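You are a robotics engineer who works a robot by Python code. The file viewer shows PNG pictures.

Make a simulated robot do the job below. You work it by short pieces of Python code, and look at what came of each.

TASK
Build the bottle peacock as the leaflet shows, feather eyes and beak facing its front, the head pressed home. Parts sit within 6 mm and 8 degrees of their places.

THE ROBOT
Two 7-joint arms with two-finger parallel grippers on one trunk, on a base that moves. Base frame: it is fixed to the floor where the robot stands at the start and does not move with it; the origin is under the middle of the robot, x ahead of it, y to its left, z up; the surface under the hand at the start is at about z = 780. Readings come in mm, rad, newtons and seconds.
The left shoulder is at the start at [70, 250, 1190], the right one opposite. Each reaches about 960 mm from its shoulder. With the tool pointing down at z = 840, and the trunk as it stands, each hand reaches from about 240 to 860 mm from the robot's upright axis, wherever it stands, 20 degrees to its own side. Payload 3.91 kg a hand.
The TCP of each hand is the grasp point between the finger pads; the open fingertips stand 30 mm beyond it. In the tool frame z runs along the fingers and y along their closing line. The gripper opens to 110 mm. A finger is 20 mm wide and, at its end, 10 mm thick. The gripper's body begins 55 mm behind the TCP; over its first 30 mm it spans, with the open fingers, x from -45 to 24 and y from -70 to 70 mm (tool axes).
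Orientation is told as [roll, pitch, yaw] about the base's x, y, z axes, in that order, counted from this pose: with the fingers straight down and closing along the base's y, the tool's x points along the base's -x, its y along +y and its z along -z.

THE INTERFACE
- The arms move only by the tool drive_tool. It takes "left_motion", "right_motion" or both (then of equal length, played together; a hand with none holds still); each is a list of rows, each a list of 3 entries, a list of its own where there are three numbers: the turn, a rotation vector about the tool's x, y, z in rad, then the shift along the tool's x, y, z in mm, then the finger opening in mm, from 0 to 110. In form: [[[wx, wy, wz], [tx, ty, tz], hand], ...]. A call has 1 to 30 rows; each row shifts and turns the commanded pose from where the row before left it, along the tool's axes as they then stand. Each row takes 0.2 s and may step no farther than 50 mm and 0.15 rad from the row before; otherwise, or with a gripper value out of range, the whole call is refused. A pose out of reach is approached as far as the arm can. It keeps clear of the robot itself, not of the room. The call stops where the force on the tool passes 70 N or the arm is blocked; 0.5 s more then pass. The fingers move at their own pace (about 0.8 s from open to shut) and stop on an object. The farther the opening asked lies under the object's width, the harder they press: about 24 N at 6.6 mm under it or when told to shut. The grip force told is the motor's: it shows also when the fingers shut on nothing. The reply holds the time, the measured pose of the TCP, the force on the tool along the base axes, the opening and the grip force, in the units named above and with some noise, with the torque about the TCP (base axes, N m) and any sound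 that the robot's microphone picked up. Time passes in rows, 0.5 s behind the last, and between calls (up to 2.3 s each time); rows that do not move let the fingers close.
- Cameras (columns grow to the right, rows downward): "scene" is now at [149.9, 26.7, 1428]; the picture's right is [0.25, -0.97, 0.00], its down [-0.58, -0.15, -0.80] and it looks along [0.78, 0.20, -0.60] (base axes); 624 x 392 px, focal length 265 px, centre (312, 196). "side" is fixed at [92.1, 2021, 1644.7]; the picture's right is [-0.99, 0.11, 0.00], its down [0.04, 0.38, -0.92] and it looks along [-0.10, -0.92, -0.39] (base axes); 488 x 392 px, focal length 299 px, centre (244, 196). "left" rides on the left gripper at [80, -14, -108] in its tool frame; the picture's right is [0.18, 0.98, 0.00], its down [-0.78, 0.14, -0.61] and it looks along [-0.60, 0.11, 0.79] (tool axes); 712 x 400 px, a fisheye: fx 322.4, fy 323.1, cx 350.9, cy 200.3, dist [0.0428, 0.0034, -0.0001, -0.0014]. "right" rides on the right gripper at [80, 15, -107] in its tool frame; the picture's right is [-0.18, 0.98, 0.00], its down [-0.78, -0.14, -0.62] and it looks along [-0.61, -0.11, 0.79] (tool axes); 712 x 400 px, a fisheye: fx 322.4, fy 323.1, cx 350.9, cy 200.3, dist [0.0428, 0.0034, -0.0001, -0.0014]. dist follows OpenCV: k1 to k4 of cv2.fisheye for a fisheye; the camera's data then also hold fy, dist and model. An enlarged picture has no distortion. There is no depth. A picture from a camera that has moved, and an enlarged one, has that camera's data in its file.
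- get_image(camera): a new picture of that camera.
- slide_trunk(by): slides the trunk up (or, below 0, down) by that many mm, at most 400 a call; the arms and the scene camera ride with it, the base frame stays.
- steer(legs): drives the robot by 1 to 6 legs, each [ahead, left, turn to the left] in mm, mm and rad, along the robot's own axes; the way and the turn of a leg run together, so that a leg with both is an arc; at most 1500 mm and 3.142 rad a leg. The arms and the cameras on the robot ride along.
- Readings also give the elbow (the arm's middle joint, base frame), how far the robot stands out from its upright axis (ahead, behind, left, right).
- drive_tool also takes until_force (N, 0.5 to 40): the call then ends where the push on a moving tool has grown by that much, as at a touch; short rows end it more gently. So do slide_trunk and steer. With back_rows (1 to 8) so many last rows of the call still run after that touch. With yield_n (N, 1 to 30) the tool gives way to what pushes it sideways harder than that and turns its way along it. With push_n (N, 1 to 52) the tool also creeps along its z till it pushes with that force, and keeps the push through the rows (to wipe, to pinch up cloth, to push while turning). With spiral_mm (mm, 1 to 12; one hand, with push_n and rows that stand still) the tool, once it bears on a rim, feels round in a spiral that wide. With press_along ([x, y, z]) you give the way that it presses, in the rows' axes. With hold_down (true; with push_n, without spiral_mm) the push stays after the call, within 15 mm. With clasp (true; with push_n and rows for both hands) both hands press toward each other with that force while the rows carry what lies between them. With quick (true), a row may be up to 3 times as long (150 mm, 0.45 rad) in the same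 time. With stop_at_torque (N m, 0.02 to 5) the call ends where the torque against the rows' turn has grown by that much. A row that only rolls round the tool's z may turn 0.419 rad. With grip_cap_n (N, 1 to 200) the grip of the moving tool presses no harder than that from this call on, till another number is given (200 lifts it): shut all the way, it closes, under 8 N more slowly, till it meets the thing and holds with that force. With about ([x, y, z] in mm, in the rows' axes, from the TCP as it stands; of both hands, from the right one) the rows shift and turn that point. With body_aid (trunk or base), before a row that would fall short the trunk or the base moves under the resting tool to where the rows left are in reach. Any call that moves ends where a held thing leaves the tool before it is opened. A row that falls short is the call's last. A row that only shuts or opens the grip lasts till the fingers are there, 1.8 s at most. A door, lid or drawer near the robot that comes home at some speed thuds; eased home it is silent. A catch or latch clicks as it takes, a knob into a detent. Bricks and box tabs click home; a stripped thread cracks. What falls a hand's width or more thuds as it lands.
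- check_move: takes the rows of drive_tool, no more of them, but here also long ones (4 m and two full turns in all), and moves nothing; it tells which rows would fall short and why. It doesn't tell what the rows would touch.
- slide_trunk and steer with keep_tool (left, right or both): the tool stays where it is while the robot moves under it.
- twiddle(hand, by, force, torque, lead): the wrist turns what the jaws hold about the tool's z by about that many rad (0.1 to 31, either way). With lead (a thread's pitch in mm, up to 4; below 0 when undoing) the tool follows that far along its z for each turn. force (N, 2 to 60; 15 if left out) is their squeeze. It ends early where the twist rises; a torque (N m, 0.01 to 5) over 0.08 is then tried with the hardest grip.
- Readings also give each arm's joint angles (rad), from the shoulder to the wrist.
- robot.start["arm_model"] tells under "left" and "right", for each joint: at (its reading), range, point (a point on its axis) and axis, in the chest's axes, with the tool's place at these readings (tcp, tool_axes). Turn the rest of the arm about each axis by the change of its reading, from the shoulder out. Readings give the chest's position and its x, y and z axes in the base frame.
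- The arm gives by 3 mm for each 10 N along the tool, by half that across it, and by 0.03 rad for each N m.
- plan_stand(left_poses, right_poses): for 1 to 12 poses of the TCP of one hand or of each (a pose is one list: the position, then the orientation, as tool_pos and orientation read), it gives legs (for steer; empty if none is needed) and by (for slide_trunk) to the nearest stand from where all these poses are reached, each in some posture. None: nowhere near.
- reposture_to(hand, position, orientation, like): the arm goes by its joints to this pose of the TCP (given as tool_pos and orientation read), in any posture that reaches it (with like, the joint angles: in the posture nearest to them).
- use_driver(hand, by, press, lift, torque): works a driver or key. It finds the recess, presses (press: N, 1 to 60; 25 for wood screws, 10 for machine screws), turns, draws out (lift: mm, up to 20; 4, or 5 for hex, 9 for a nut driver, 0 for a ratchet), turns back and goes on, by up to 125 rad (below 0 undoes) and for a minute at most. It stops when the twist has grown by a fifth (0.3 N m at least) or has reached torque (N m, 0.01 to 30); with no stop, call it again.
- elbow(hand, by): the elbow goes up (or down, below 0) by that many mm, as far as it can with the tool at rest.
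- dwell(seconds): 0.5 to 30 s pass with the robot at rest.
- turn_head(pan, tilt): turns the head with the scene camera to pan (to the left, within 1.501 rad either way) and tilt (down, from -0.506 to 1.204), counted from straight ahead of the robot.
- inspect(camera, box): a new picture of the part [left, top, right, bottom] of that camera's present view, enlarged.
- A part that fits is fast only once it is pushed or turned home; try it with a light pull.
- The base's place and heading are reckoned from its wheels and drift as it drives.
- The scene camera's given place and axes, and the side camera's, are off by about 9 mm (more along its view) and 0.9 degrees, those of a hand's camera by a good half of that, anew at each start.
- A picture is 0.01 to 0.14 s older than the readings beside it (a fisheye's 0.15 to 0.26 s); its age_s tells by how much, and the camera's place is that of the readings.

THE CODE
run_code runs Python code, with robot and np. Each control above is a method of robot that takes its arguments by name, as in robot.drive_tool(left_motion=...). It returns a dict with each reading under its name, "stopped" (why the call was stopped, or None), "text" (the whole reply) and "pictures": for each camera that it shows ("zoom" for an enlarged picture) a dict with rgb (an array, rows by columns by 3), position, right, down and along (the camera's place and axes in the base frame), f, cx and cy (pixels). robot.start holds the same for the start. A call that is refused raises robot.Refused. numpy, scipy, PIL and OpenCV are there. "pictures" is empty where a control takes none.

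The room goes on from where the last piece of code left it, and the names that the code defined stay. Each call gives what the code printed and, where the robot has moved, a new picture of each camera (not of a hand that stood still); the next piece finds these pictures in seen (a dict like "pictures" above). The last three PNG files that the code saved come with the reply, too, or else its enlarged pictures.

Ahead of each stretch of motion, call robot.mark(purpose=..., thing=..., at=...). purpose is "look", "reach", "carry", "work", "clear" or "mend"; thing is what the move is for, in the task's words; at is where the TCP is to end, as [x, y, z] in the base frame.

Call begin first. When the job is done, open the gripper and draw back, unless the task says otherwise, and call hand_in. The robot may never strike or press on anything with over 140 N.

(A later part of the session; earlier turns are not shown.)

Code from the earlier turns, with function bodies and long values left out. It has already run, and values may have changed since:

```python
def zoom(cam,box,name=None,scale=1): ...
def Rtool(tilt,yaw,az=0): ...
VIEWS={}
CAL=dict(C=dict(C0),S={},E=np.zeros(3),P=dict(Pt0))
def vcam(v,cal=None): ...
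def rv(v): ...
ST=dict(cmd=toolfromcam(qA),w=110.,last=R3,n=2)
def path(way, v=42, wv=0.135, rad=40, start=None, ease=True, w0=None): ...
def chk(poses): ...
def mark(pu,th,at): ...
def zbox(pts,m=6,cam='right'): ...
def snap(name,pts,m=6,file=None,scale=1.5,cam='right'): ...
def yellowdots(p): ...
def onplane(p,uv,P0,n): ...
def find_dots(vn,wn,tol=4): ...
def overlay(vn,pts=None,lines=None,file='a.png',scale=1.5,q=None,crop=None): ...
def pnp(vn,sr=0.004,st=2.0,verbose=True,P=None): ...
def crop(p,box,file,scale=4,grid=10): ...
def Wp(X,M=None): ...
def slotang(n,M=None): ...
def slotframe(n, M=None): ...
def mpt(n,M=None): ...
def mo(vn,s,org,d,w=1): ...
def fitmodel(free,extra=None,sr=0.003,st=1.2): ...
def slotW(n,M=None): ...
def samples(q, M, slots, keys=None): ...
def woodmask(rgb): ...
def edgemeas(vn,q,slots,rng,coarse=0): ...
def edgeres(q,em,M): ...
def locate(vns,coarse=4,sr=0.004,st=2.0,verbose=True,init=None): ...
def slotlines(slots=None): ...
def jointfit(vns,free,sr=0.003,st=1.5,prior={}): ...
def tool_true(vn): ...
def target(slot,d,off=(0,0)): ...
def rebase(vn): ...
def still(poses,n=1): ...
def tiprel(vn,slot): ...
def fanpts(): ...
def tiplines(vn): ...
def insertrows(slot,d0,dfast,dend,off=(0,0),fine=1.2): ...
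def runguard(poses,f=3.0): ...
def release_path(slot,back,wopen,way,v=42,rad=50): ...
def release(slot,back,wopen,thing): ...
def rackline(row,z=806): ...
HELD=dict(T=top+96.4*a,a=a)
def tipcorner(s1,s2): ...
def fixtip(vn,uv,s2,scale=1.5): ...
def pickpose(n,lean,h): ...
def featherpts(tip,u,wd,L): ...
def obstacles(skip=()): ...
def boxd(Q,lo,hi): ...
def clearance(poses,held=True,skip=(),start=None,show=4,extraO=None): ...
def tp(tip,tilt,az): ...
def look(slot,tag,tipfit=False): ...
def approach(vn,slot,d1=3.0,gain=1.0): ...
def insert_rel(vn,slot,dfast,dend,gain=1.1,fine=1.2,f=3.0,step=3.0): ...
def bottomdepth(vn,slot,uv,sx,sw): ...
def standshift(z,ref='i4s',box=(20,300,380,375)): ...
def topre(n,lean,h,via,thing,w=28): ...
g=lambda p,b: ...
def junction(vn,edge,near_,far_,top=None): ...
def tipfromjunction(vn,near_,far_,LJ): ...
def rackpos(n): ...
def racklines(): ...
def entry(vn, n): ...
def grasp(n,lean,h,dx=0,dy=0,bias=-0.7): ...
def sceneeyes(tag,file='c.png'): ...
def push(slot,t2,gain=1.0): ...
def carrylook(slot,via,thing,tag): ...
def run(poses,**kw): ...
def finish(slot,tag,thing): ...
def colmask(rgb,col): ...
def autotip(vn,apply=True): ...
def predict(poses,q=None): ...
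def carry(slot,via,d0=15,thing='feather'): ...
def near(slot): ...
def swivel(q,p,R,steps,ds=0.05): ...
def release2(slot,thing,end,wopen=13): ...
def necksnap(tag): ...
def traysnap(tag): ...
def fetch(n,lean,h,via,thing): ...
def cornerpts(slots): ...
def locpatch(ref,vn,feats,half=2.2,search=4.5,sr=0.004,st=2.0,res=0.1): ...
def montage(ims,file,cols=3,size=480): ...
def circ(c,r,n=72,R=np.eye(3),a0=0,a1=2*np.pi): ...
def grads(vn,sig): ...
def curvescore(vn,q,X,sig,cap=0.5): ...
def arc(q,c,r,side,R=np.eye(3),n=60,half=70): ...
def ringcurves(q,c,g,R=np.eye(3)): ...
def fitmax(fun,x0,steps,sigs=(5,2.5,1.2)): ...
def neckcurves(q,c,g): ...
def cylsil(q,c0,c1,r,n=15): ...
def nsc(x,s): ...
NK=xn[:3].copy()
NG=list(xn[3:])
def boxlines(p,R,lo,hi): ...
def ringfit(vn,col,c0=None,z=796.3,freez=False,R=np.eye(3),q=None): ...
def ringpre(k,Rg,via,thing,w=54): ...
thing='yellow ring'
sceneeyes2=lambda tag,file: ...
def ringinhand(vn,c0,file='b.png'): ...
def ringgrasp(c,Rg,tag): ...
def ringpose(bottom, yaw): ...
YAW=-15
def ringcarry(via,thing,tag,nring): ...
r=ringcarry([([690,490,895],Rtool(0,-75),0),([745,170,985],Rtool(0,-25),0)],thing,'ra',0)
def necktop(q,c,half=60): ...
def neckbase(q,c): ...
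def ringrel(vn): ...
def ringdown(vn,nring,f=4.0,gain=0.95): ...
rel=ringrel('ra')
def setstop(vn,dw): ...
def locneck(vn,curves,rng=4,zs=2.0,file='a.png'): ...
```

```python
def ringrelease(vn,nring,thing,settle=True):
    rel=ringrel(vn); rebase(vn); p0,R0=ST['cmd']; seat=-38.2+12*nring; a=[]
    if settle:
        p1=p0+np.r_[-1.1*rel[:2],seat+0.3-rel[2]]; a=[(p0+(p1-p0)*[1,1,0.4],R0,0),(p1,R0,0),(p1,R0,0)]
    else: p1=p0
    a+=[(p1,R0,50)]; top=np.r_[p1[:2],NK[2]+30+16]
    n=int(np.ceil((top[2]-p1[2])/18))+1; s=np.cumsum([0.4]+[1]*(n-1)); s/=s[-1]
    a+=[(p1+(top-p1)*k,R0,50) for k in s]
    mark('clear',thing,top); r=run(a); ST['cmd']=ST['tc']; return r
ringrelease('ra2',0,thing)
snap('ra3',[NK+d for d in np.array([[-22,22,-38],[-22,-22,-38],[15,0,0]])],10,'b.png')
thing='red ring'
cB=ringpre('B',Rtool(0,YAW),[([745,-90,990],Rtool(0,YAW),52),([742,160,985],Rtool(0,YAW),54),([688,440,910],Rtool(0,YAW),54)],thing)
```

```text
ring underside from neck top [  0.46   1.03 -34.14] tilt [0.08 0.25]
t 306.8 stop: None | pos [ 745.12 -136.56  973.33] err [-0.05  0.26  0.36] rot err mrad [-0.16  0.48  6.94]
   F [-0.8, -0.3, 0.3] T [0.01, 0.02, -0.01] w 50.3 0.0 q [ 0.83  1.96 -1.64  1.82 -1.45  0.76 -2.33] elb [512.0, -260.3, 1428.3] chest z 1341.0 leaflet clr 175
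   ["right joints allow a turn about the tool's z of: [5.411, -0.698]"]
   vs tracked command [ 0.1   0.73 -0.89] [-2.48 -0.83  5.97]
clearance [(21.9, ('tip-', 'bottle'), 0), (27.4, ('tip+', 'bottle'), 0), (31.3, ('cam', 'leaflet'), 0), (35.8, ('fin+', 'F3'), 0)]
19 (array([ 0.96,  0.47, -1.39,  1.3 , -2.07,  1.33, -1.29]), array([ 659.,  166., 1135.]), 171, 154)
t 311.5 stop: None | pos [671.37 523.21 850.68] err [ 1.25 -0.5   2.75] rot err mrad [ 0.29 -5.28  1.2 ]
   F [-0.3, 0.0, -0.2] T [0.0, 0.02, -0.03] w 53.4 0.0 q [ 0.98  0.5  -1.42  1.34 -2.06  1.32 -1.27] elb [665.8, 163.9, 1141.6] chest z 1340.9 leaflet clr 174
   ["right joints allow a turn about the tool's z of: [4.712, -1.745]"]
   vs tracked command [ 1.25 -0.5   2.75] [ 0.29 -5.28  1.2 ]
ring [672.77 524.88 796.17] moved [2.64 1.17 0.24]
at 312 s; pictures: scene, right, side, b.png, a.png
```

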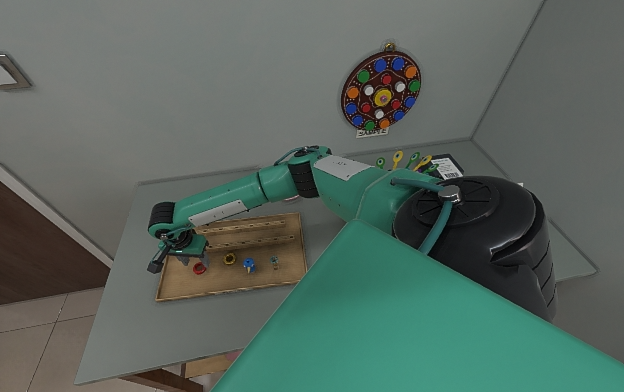

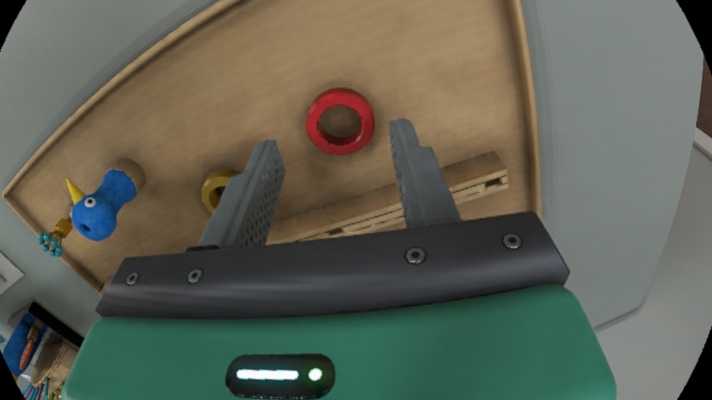

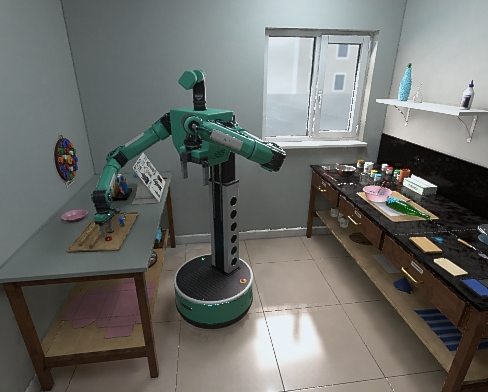

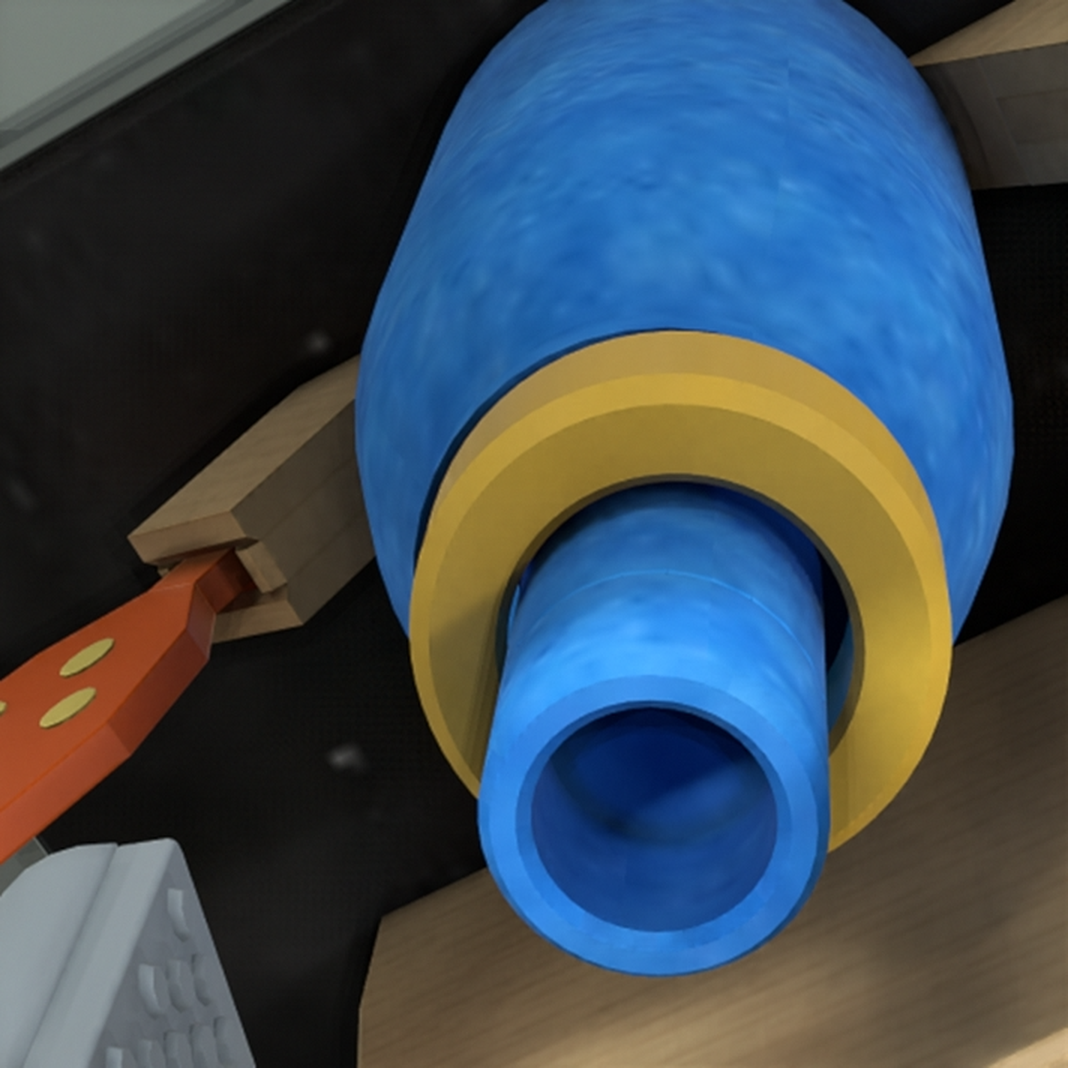

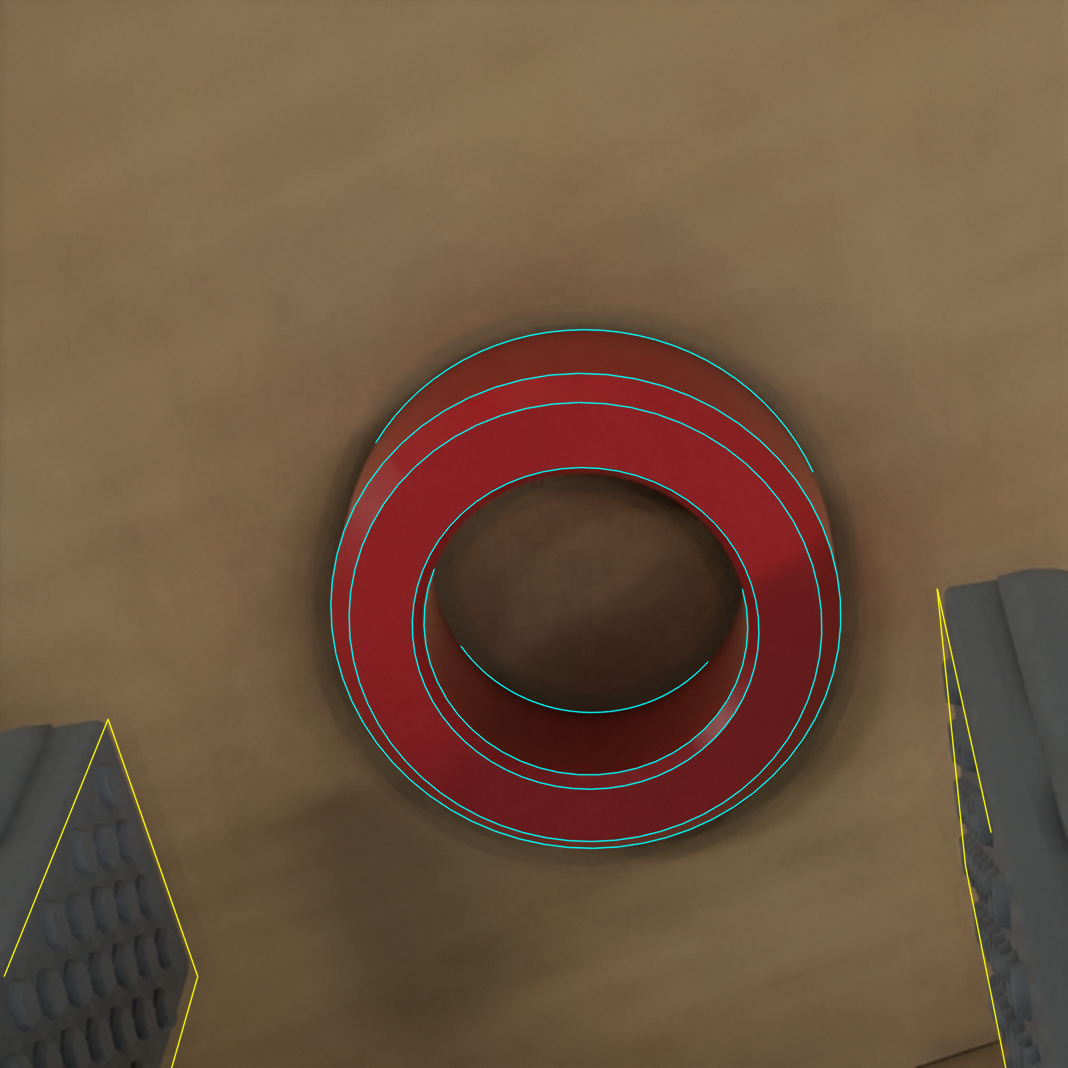

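```python
def hcsnap(tag):
    snap(tag+'H',[[604,367,830],[655,367,845],[636,367,783],[655,367,783]],6); snap(tag+'K',[[620,292,845],[648,292,845],[634,292,783]],6)
hcsnap('hB1')
r=ringgrasp(cB,Rtool(0,YAW),'rgB'); hcsnap('hB2')
if 35<r['right_width']<39 and abs(HELD['c'][0])<4:
    r=ringcarry([([700,420,900],Rtool(0,YAW),0),([745,170,985],Rtool(0,YAW),0)],thing,'rb',1)
    if r:
        locneck('rb',lambda q,c:necktop(q,c)+cylsil(q,c-[0,0,16],c-[0,0,25],11.0)); rel=ringrel('rb')
montage([VIEWS[k]['p']['rgb'] for k in ['hB1H','hB2H','hB1K','hB2K']],'c.png',2,712)
```

```text
t 313.2 stop: None | pos [670.92 525.35 815.58] err [-1.85  0.47 -0.89] rot err mrad [-6.76  0.85  1.03]
   F [-0.2, 0.6, -0.8] T [0.02, 0.0, -0.03] w 36.2 24.3 q [ 0.95  0.46 -1.43  1.24 -2.06  1.26 -1.31] elb [651.4, 171.2, 1129.0] chest z 1340.8 leaflet clr 173
   ["right joints allow a turn about the tool's z of: [4.712, -1.745]"]
   vs tracked command [-0.78  0.1   1.18] [-6.53 -3.11  1.95]
ring top centre in tool [ 0.59 -0.27 20.51] tilt deg [-0.26 -0.1 ]
22
clearance [(12.4, ('tip+', 'bottle'), 19), (12.5, ('tip-', 'bottle'), 19), (26.2, ('cam', 'leaflet'), 19), (37.0, ('motor', 'B4'), 19)]
arm (array([ 0.81,  1.94, -1.63,  1.81, -1.46,  0.76, -2.31]), array([ 519., -256., 1426.]), 173, 154)
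t 318.6 stop: None | pos [ 743.13 -140.62  967.14] err [-2.32 -4.05 -1.34] rot err mrad [-2.52 -0.22  0.94]
   F [-0.5, 0.1, -0.8] T [0.0, 0.04, -0.02] w 36.2 24.5 q [ 0.83  1.94 -1.66  1.81 -1.46  0.75 -2.32] elb [517.9, -258.4, 1430.4] chest z 1344.2 leaflet clr 171
   ["right joints allow a turn about the tool's z of: [5.411, -0.698]"]
   vs tracked command [-2.32 -4.05 -1.34] [-2.52 -0.22  0.94]
ring top centre in tool [ 0.64 -0.26 20.46] tilt deg [-0.18 -0.13]
rb neck seen at [-0.91 -0.48  0.62]
ring underside from neck top [-1.46 -3.65  7.09] tilt [-0.02  0.23]
at 319 s; pictures: scene, right, side, b.png, a.png, c.png
```

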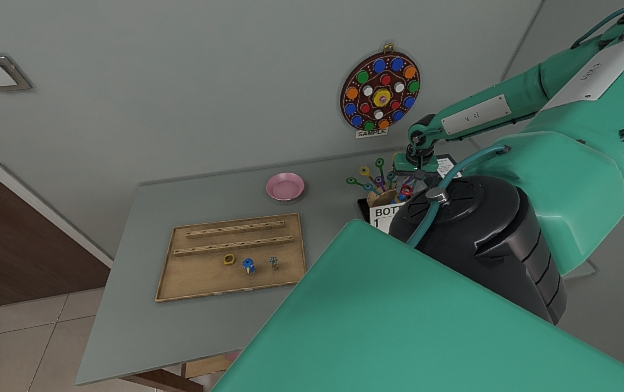

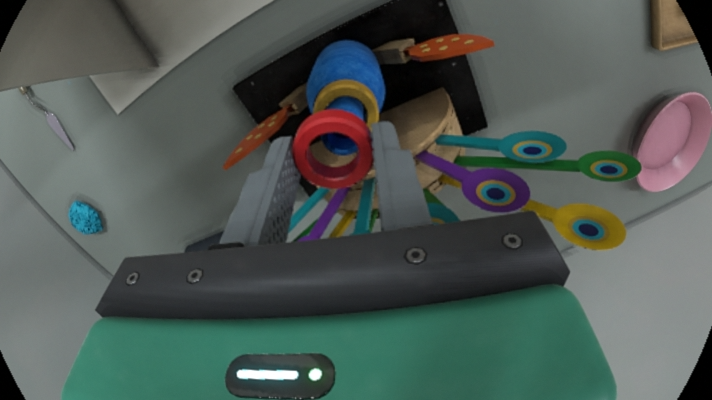

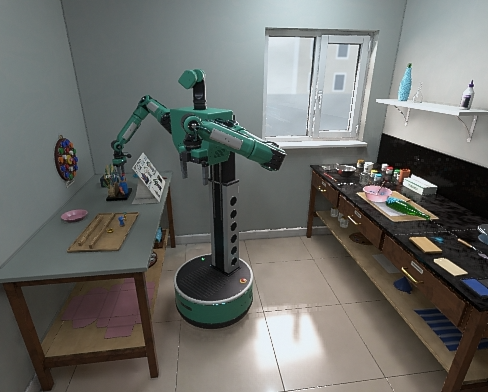

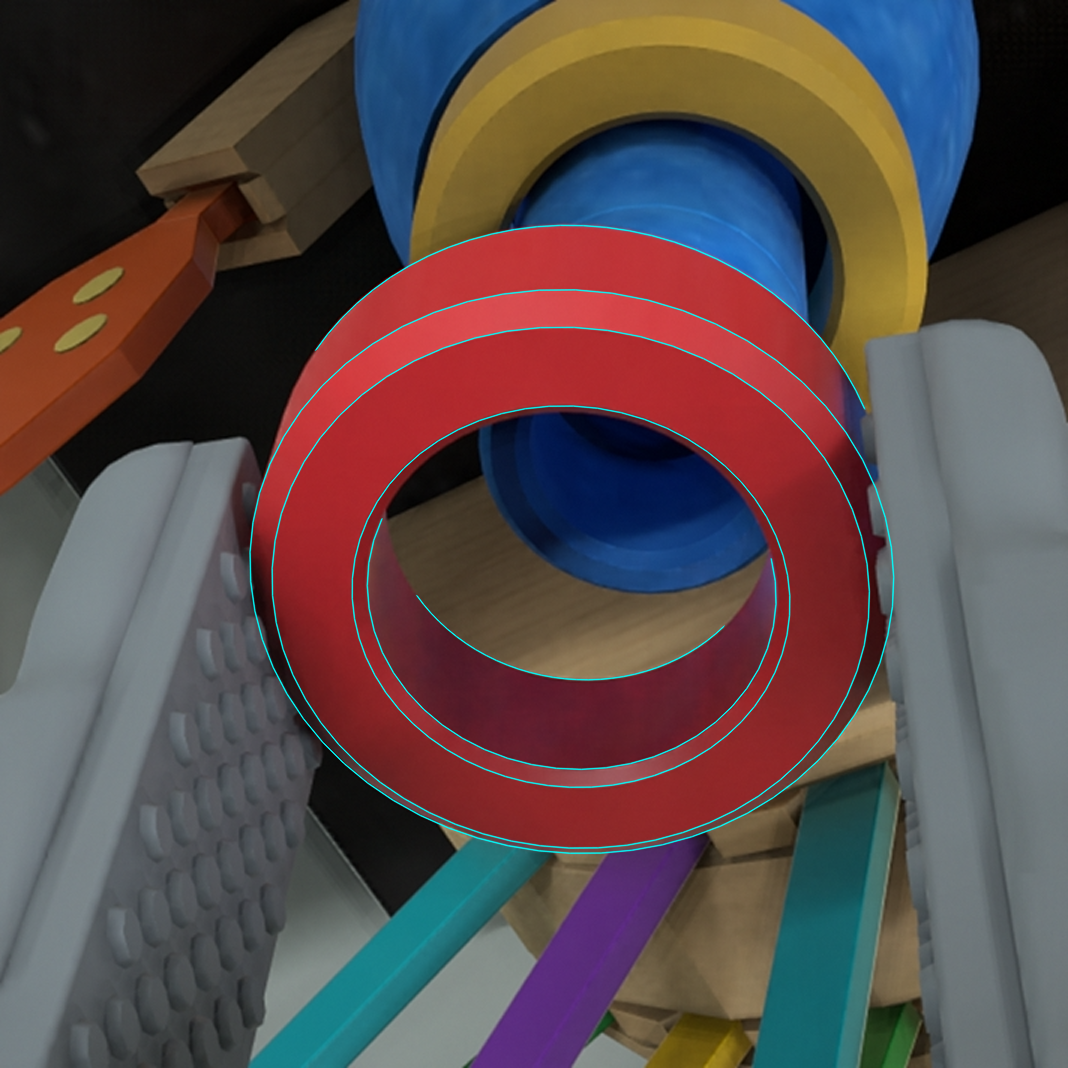

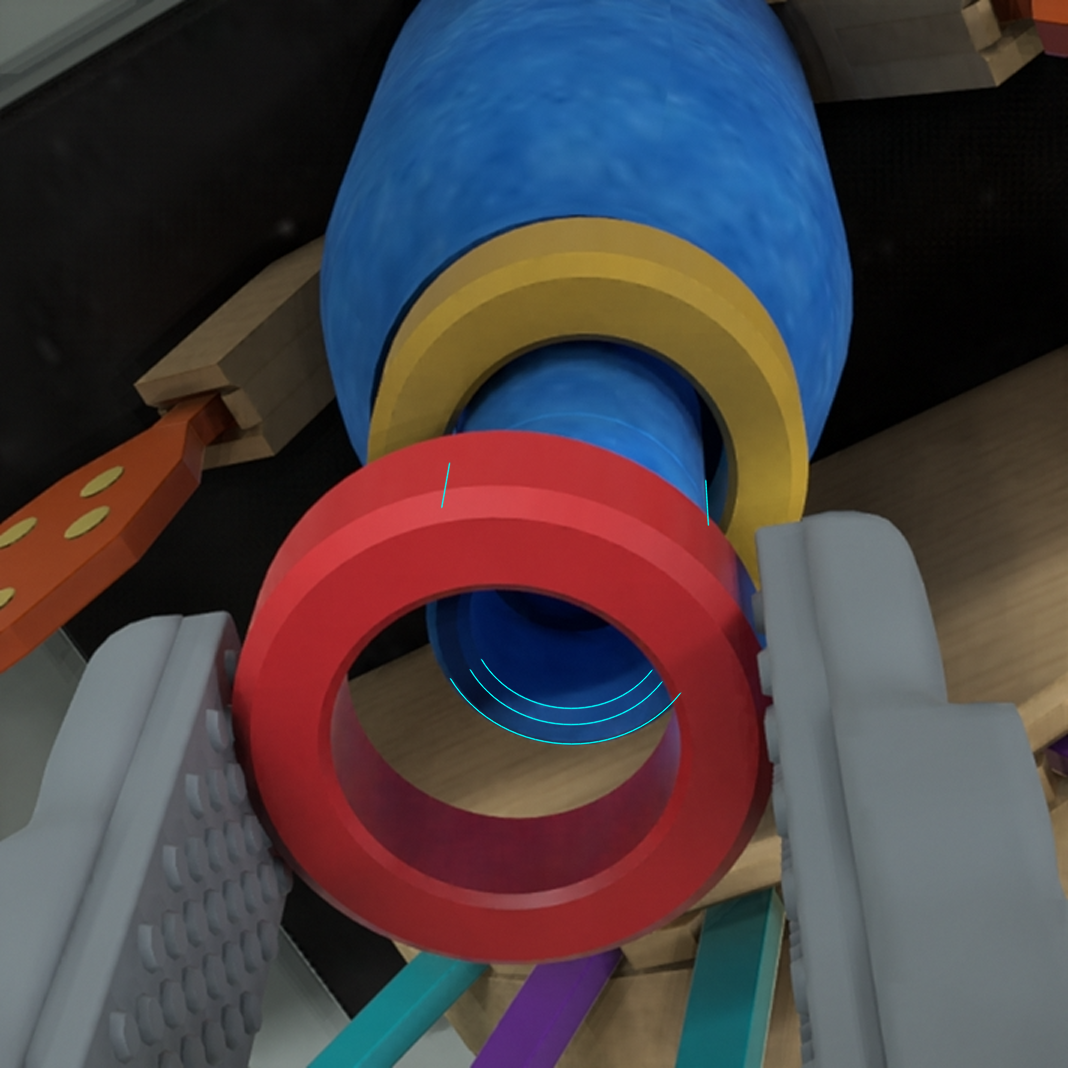

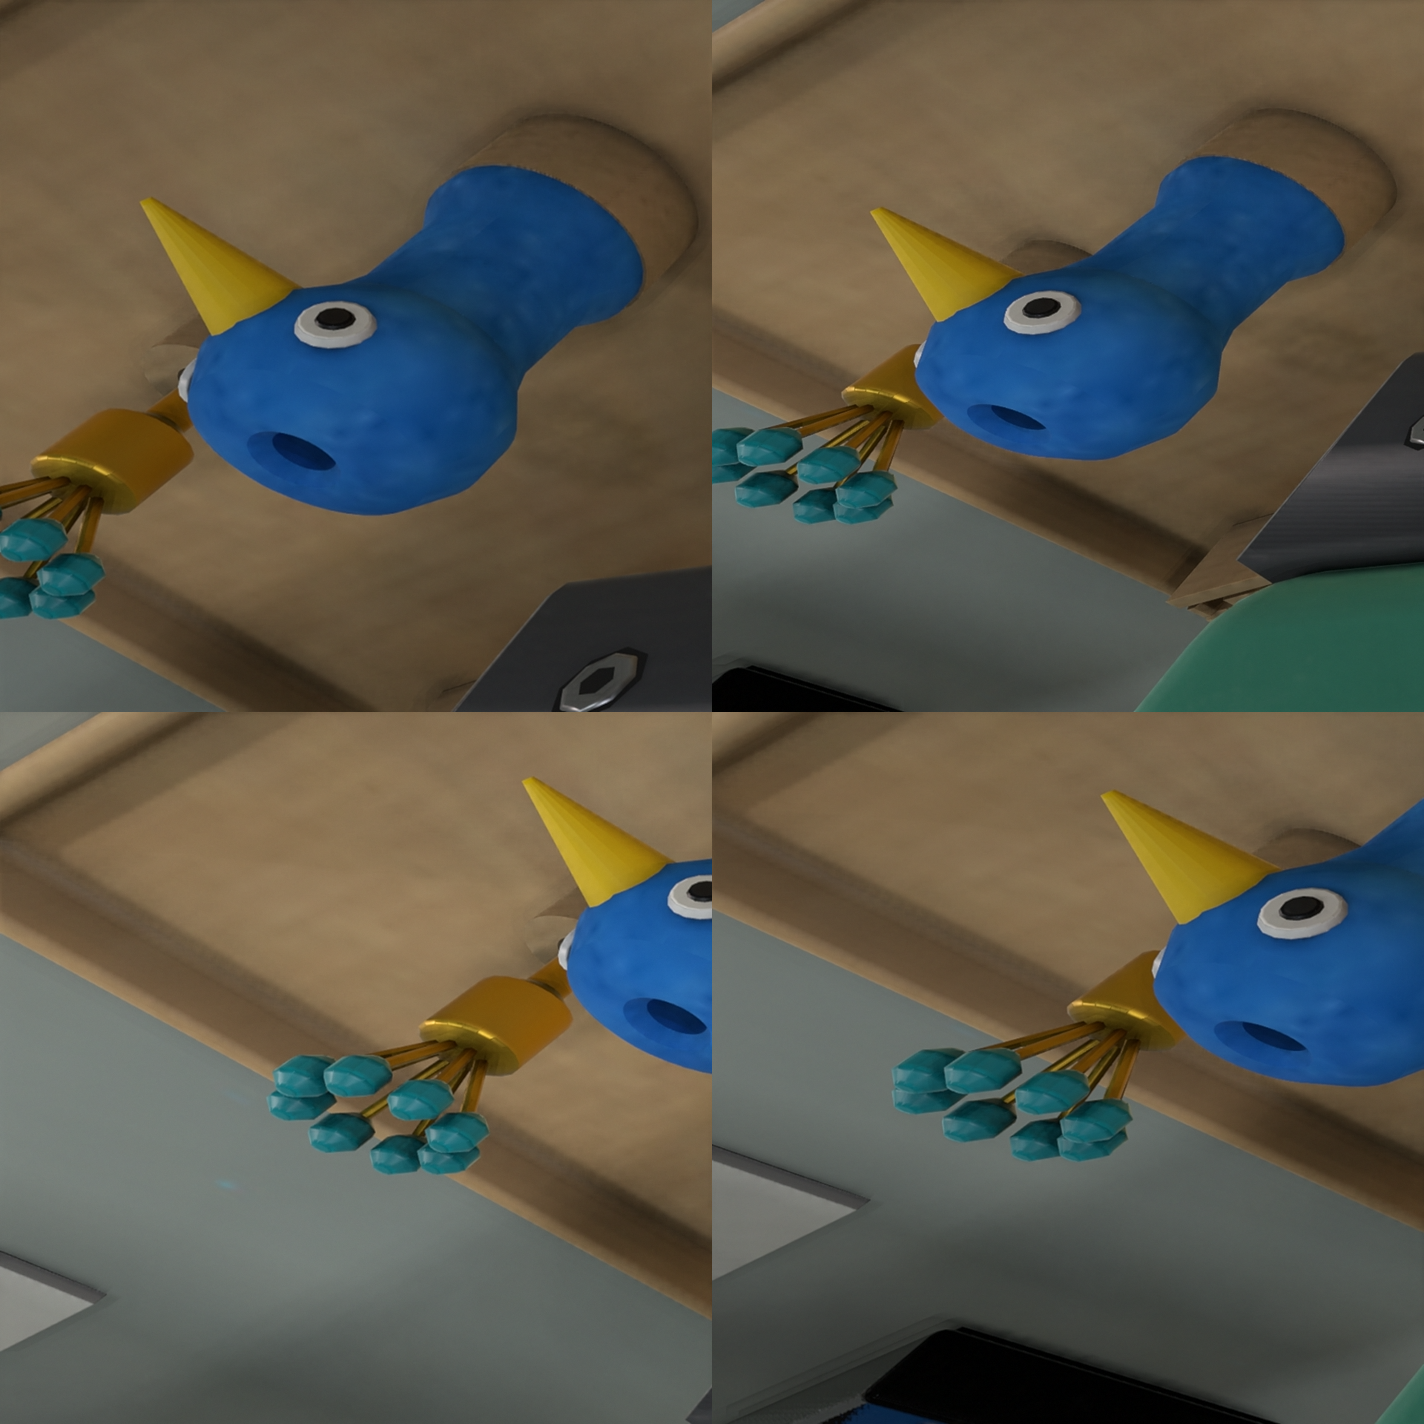

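```python
mark('work',thing,ringpose(NK-[0,0,26.2],YAW)[0]); ringdown('rb',1,f=4.5,gain=0.85)
snap('rb2',[NK+d for d in np.array([[-22,22,-30],[-22,-22,-30],[15,0,0]])],10)
locneck('rb2',lambda q,c:necktop(q,c,180)+cylsil(q,c-[0,0,2],c-[0,0,10],10.95),file='b.png'); rel=ringrel('rb2')
if rel[2]<-19:
    ringrelease('rb2',1,thing,settle=rel[2]>-25.2)
    snap('rb3',[NK+d for d in np.array([[-22,22,-38],[-22,-22,-38],[15,0,0]])],10,'c.png')
    thing='yellow ring'
    cC=ringpre('C',Rtool(0,YAW),[([745,-90,990],Rtool(0,YAW),52),([742,160,985],Rtool(0,YAW),54),([698,375,925],Rtool(0,YAW),54)],thing)
    hcsnap('hC1')
```

```text
ring underside from neck top [-1.46 -3.65  7.09] tilt [-0.02  0.23]
t 320.3 stop: stopped in row 6 (right hand): the force on the tool changed by as much as was asked; the commanded pose now lies on the row's line, as far along as the tool got | pos [ 745.16 -133.42  961.23] err [-0.12  3.63 31.8 ] rot err mrad [ 1.63 -2.03  0.4 ]
   F [-0.6, -0.2, 0.5] T [-0.01, 0.02, -0.01] w 36.2 24.2 q [ 0.82  1.92 -1.66  1.8  -1.48  0.74 -2.29] elb [525.8, -255.5, 1423.1] chest z 1344.2 leaflet clr 167
   ["right joints allow a turn about the tool's z of: [5.236, -0.698]", "stopped in row 6 (right hand): the force on the tool changed by as much as was asked; the commanded pose now lies on the row's line, as far along as the tool got"]
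   vs tracked command [-0.95  1.05  0.  ] [-0.26 -2.2   1.1 ]
rb2 neck seen at [ 0.02 -0.47  2.26]
ring underside from neck top [-0.29  3.6  -0.46] tilt [-0.14  0.14]
at 320 s; pictures: scene, right, side, b.png
```

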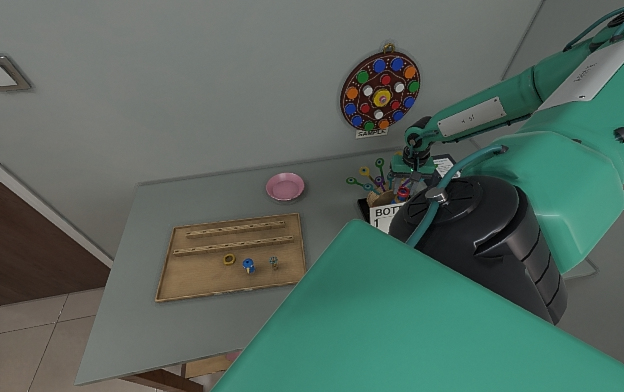

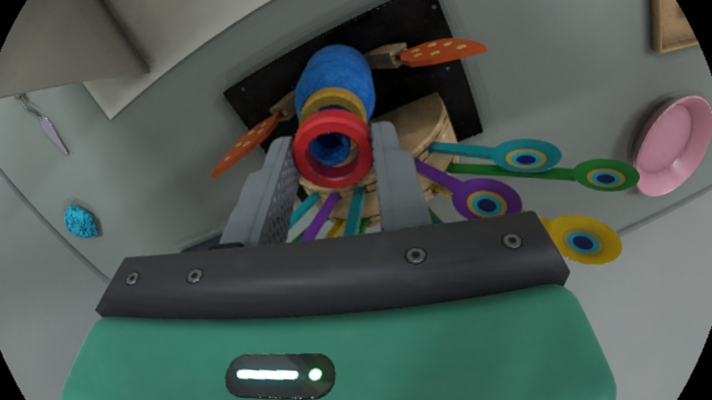

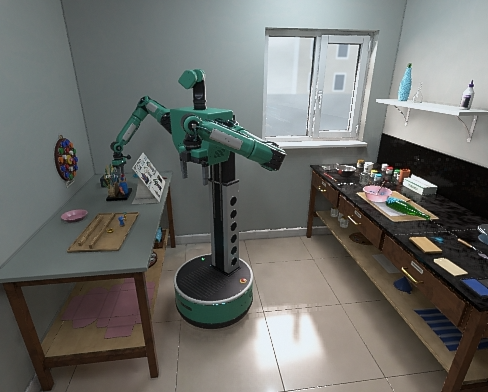

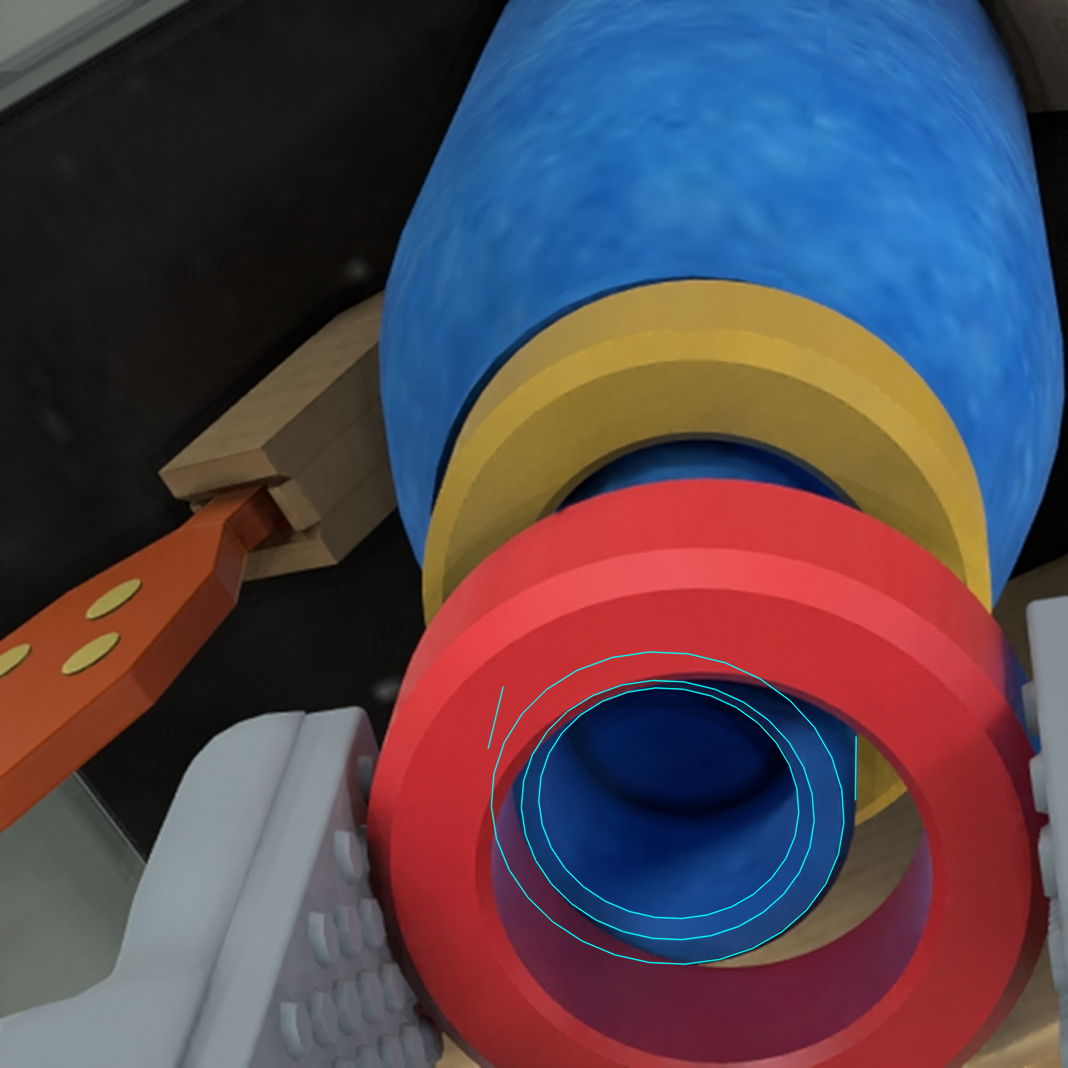

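```python
mark('mend',thing,ringpose(NK-[0,0,26.2],YAW)[0])
def ringdown(vn,nring,f=4.0,gain=0.95,lat=None):
    rel=ringrel(vn); rebase(vn); p0,R0=ST['cmd']; lat=-gain*np.r_[rel[:2],0] if lat is None else np.r_[lat,0]; seat=-38.2+12*nring; d=rel[2]; ds=[]
    if d>3: ds=[d-1,(d+1.5)/2,1.8,0.3]
    else: ds=[d+1.3,d+1.3,d+0.3]
    d=ds[-1]
    while d>-3: d-=1.6; ds.append(d)
    while d>seat+4.01: d=max(d-4,seat+4); ds.append(d)
    while d>seat-3.5: d-=1.3; ds.append(d)
    return runguard([(p0+lat*(0.6 if i==0 else 1)+[0,0,d-rel[2]],R0,0) for i,d in enumerate(ds)],f)
ringdown('rb2',1,f=4.5,gain=0.85)
snap('rb2b',[NK+d for d in np.array([[-22,22,-30],[-22,-22,-30],[15,0,0]])],10)
locneck('rb2b',lambda q,c:necktop(q,c,180)+cylsil(q,c-[0,0,2],c-[0,0,10],10.95),file='b.png'); rel=ringrel('rb2b')
if rel[2]<-19:
    ringrelease('rb2b',1,thing,settle=rel[2]>-25.2)
    snap('rb3',[NK+d for d in np.array([[-22,22,-38],[-22,-22,-38],[15,0,0]])],10,'c.png')
    thing='yellow ring'
    cC=ringpre('C',Rtool(0,YAW),[([745,-90,990],Rtool(0,YAW),52),([742,160,985],Rtool(0,YAW),54),([698,375,925],Rtool(0,YAW),54)],thing)
    hcsnap('hC1')
```

```text
ring underside from neck top [-0.29  3.6  -0.46] tilt [-0.14  0.14]
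t 322.7 stop: stopped in row 10 (right hand): the force on the tool changed by as much as was asked; the commanded pose now lies on the row's line, as far along as the tool got | pos [ 746.81 -137.21  946.69] err [ 1.43 -1.2  17.27] rot err mrad [-2.22  1.54  0.59]
   F [1.3, -0.5, -0.7] T [-0.06, -0.03, 0.0] w 36.2 23.5 q [ 0.81  1.89 -1.68  1.78 -1.48  0.71 -2.29] elb [529.2, -251.6, 1419.0] chest z 1344.2 leaflet clr 158
   ["right joints allow a turn about the tool's z of: [5.236, -0.698]", "stopped in row 10 (right hand): the force on the tool changed by as much as was asked; the commanded pose now lies on the row's line, as far along as the tool got"]
   vs tracked command [ 0.72  0.06 -0.  ] [-2.41 -0.11  1.42]
rb2b neck seen at [ 1.68 -1.67  2.24]
ring underside from neck top [ -0.34   0.93 -14.98] tilt [-0.05  0.26]
at 323 s; pictures: scene, right, side, b.png
```

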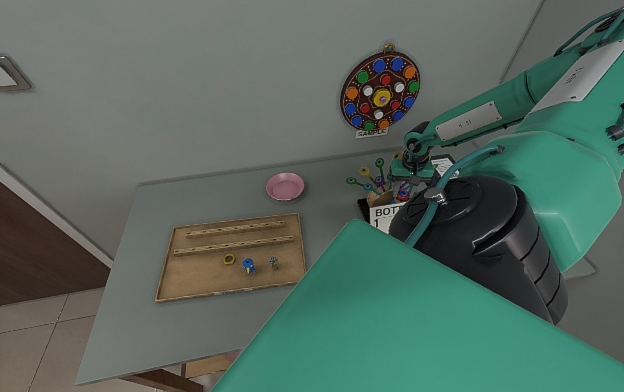

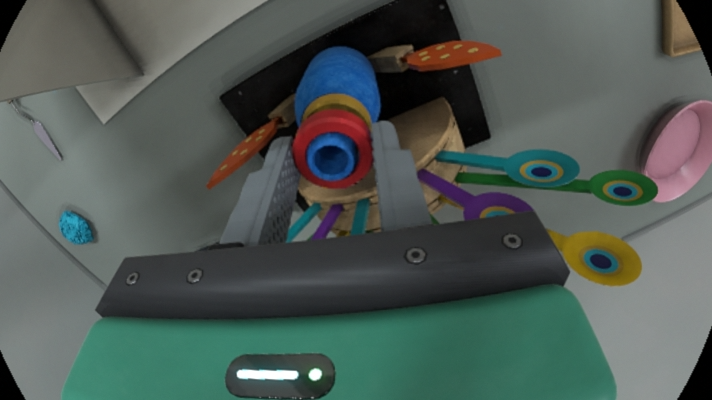

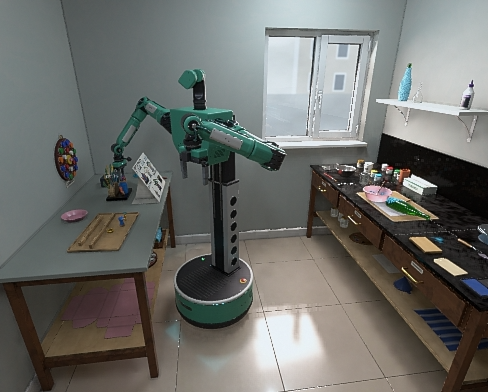

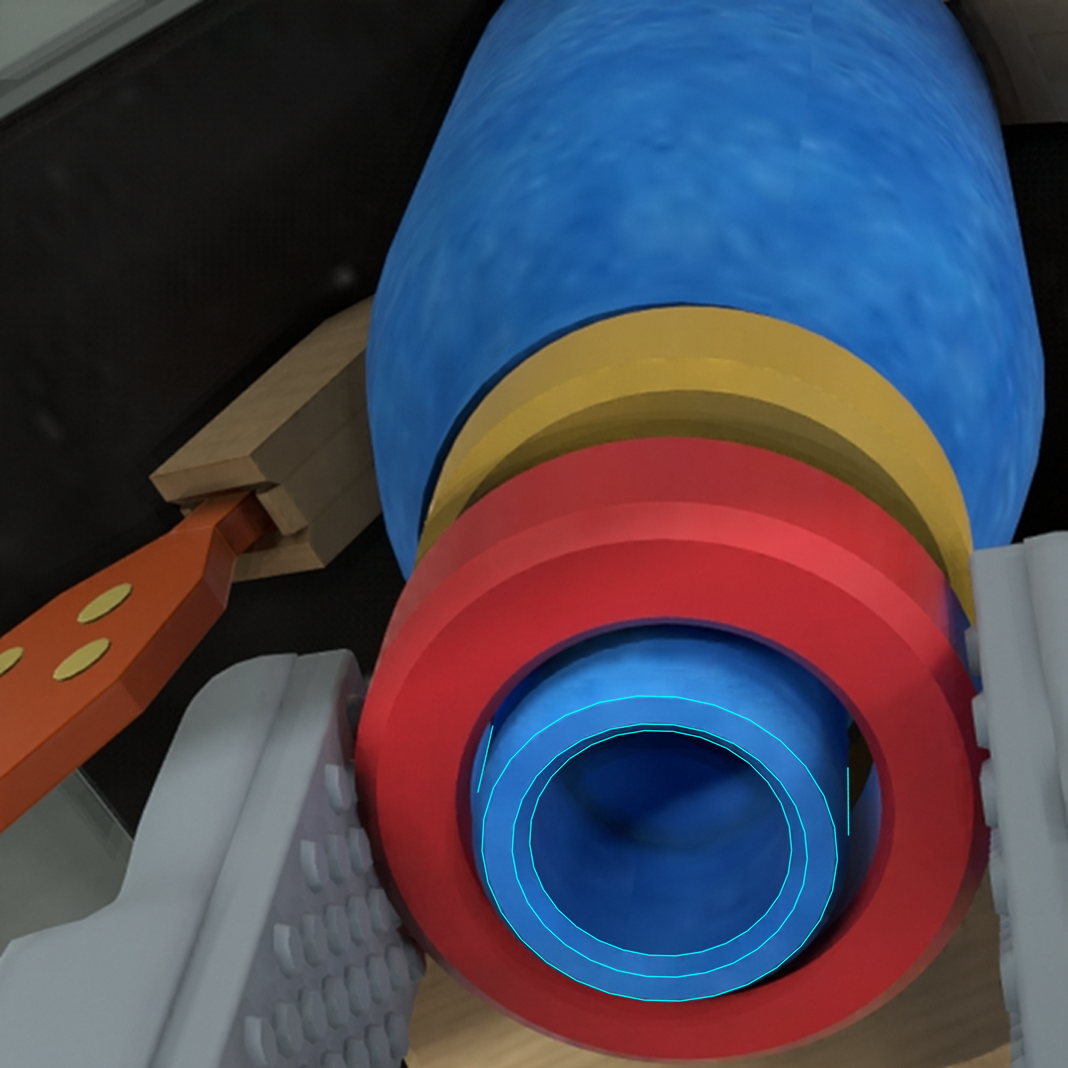

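```python
mark('work',thing,ringpose(NK-[0,0,26.2],YAW)[0])
def ringon(vn,nring,f=5.0,gain=1.1):
    rel=ringrel(vn); rebase(vn); p0,R0=ST['cmd']; lat=-gain*np.r_[rel[:2],0]; seat=-38.2+12*nring; d=rel[2]; ds=[d-0.3]; d=ds[-1]
    while d>seat+3.01: d=max(d-3,seat+3); ds.append(d)
    while d>seat-3: d-=1.3; ds.append(d)
    return runguard([(p0+lat+[0,0,d-rel[2]],R0,0) for d in ds],f)
ringon('rb2b',1)
snap('rb2c',[NK+d for d in np.array([[-22,22,-30],[-22,-22,-30],[15,0,0]])],10)
locneck('rb2c',lambda q,c:necktop(q,c,180)+cylsil(q,c-[0,0,2],c-[0,0,10],10.95),file='b.png'); rel=ringrel('rb2c')
if rel[2]<-21:
    ringrelease('rb2c',1,thing,settle=rel[2]>-25)
    snap('rb3',[NK+d for d in np.array([[-22,22,-38],[-22,-22,-38],[15,0,0]])],10,'c.png')
    thing='yellow ring'
    cC=ringpre('C',Rtool(0,YAW),[([745,-90,990],Rtool(0,YAW),52),([742,160,985],Rtool(0,YAW),54),([698,375,925],Rtool(0,YAW),54)],thing)
    hcsnap('hC1')
```

```text
ring underside from neck top [ -0.34   0.93 -14.98] tilt [-0.05  0.26]
t 324.9 stop: stopped in row 9 (right hand): the force on the tool changed by as much as was asked; the commanded pose now lies on the row's line, as far along as the tool got | pos [ 746.24 -137.    934.67] err [ 0.73 -0.42  4.95] rot err mrad [1.66 0.85 0.51]
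   F [-0.1, -0.7, 0.2] T [-0.03, 0.05, 0.01] w 36.2 23.7 q [ 0.8   1.87 -1.7   1.76 -1.48  0.68 -2.3 ] elb [538.2, -251.4, 1410.5] chest z 1344.2 leaflet clr 153
   ["right joints allow a turn about the tool's z of: [5.236, -0.698]", "stopped in row 9 (right hand): the force on the tool changed by as much as was asked; the commanded pose now lies on the row's line, as far along as the tool got"]
   vs tracked command [-0.41  1.26  0.  ] [-0.15  0.77  1.58]
rb2c neck seen at [ 0.11 -0.94  1.18]
ring underside from neck top [  0.63   0.47 -25.93] tilt [-0.    0.17]
ring underside from neck top [  0.63   0.47 -25.93] tilt [-0.    0.17]
t 326.6 stop: None | pos [ 744.2  -136.67  972.99] err [-1.94 -0.61  0.02] rot err mrad [-0.71  1.41 -2.65]
   F [-0.5, 0.3, 0.5] T [-0.04, 0.02, 0.0] w 50.3 0.1 q [ 0.8   1.95 -1.63  1.82 -1.46  0.76 -2.31] elb [516.1, -257.3, 1434.1] chest z 1344.2 leaflet clr 175
   ["right joints allow a turn about the tool's z of: [5.411, -0.698]"]
   vs tracked command [-2.33  1.28 -1.16] [-0.82  1.99 -1.46]
clearance [(22.1, ('tip-', 'bottle'), 0), (26.6, ('tip+', 'bottle'), 0), (31.7, ('cam', 'leaflet'), 0), (34.9, ('fin+', 'F3'), 0)]
17 (array([ 0.89,  0.69, -1.37,  1.51, -2.08,  1.3 , -1.29]), array([ 674.,   77., 1146.]), 129, 129)
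t 330.9 stop: None | pos [688.12 433.11 849.07] err [2.03 1.4  0.94] rot err mrad [ 2.17 -1.96  1.11]
   F [1.6, 0.5, 0.3] T [0.03, 0.01, 0.02] w 53.4 0.0 q [ 0.92  0.71 -1.41  1.53 -2.06  1.28 -1.28] elb [679.0, 74.3, 1153.9] chest z 1343.6 leaflet clr 137
   ["right joints allow a turn about the tool's z of: [4.887, -1.745]"]
   vs tracked command [2.03 1.4  0.94] [ 2.17 -1.96  1.11]
ring [686.42 433.69 793.72] moved [ 0.33  1.98 -2.41]
at 331 s; pictures: scene, right, side, b.png, c.png, a.png
```

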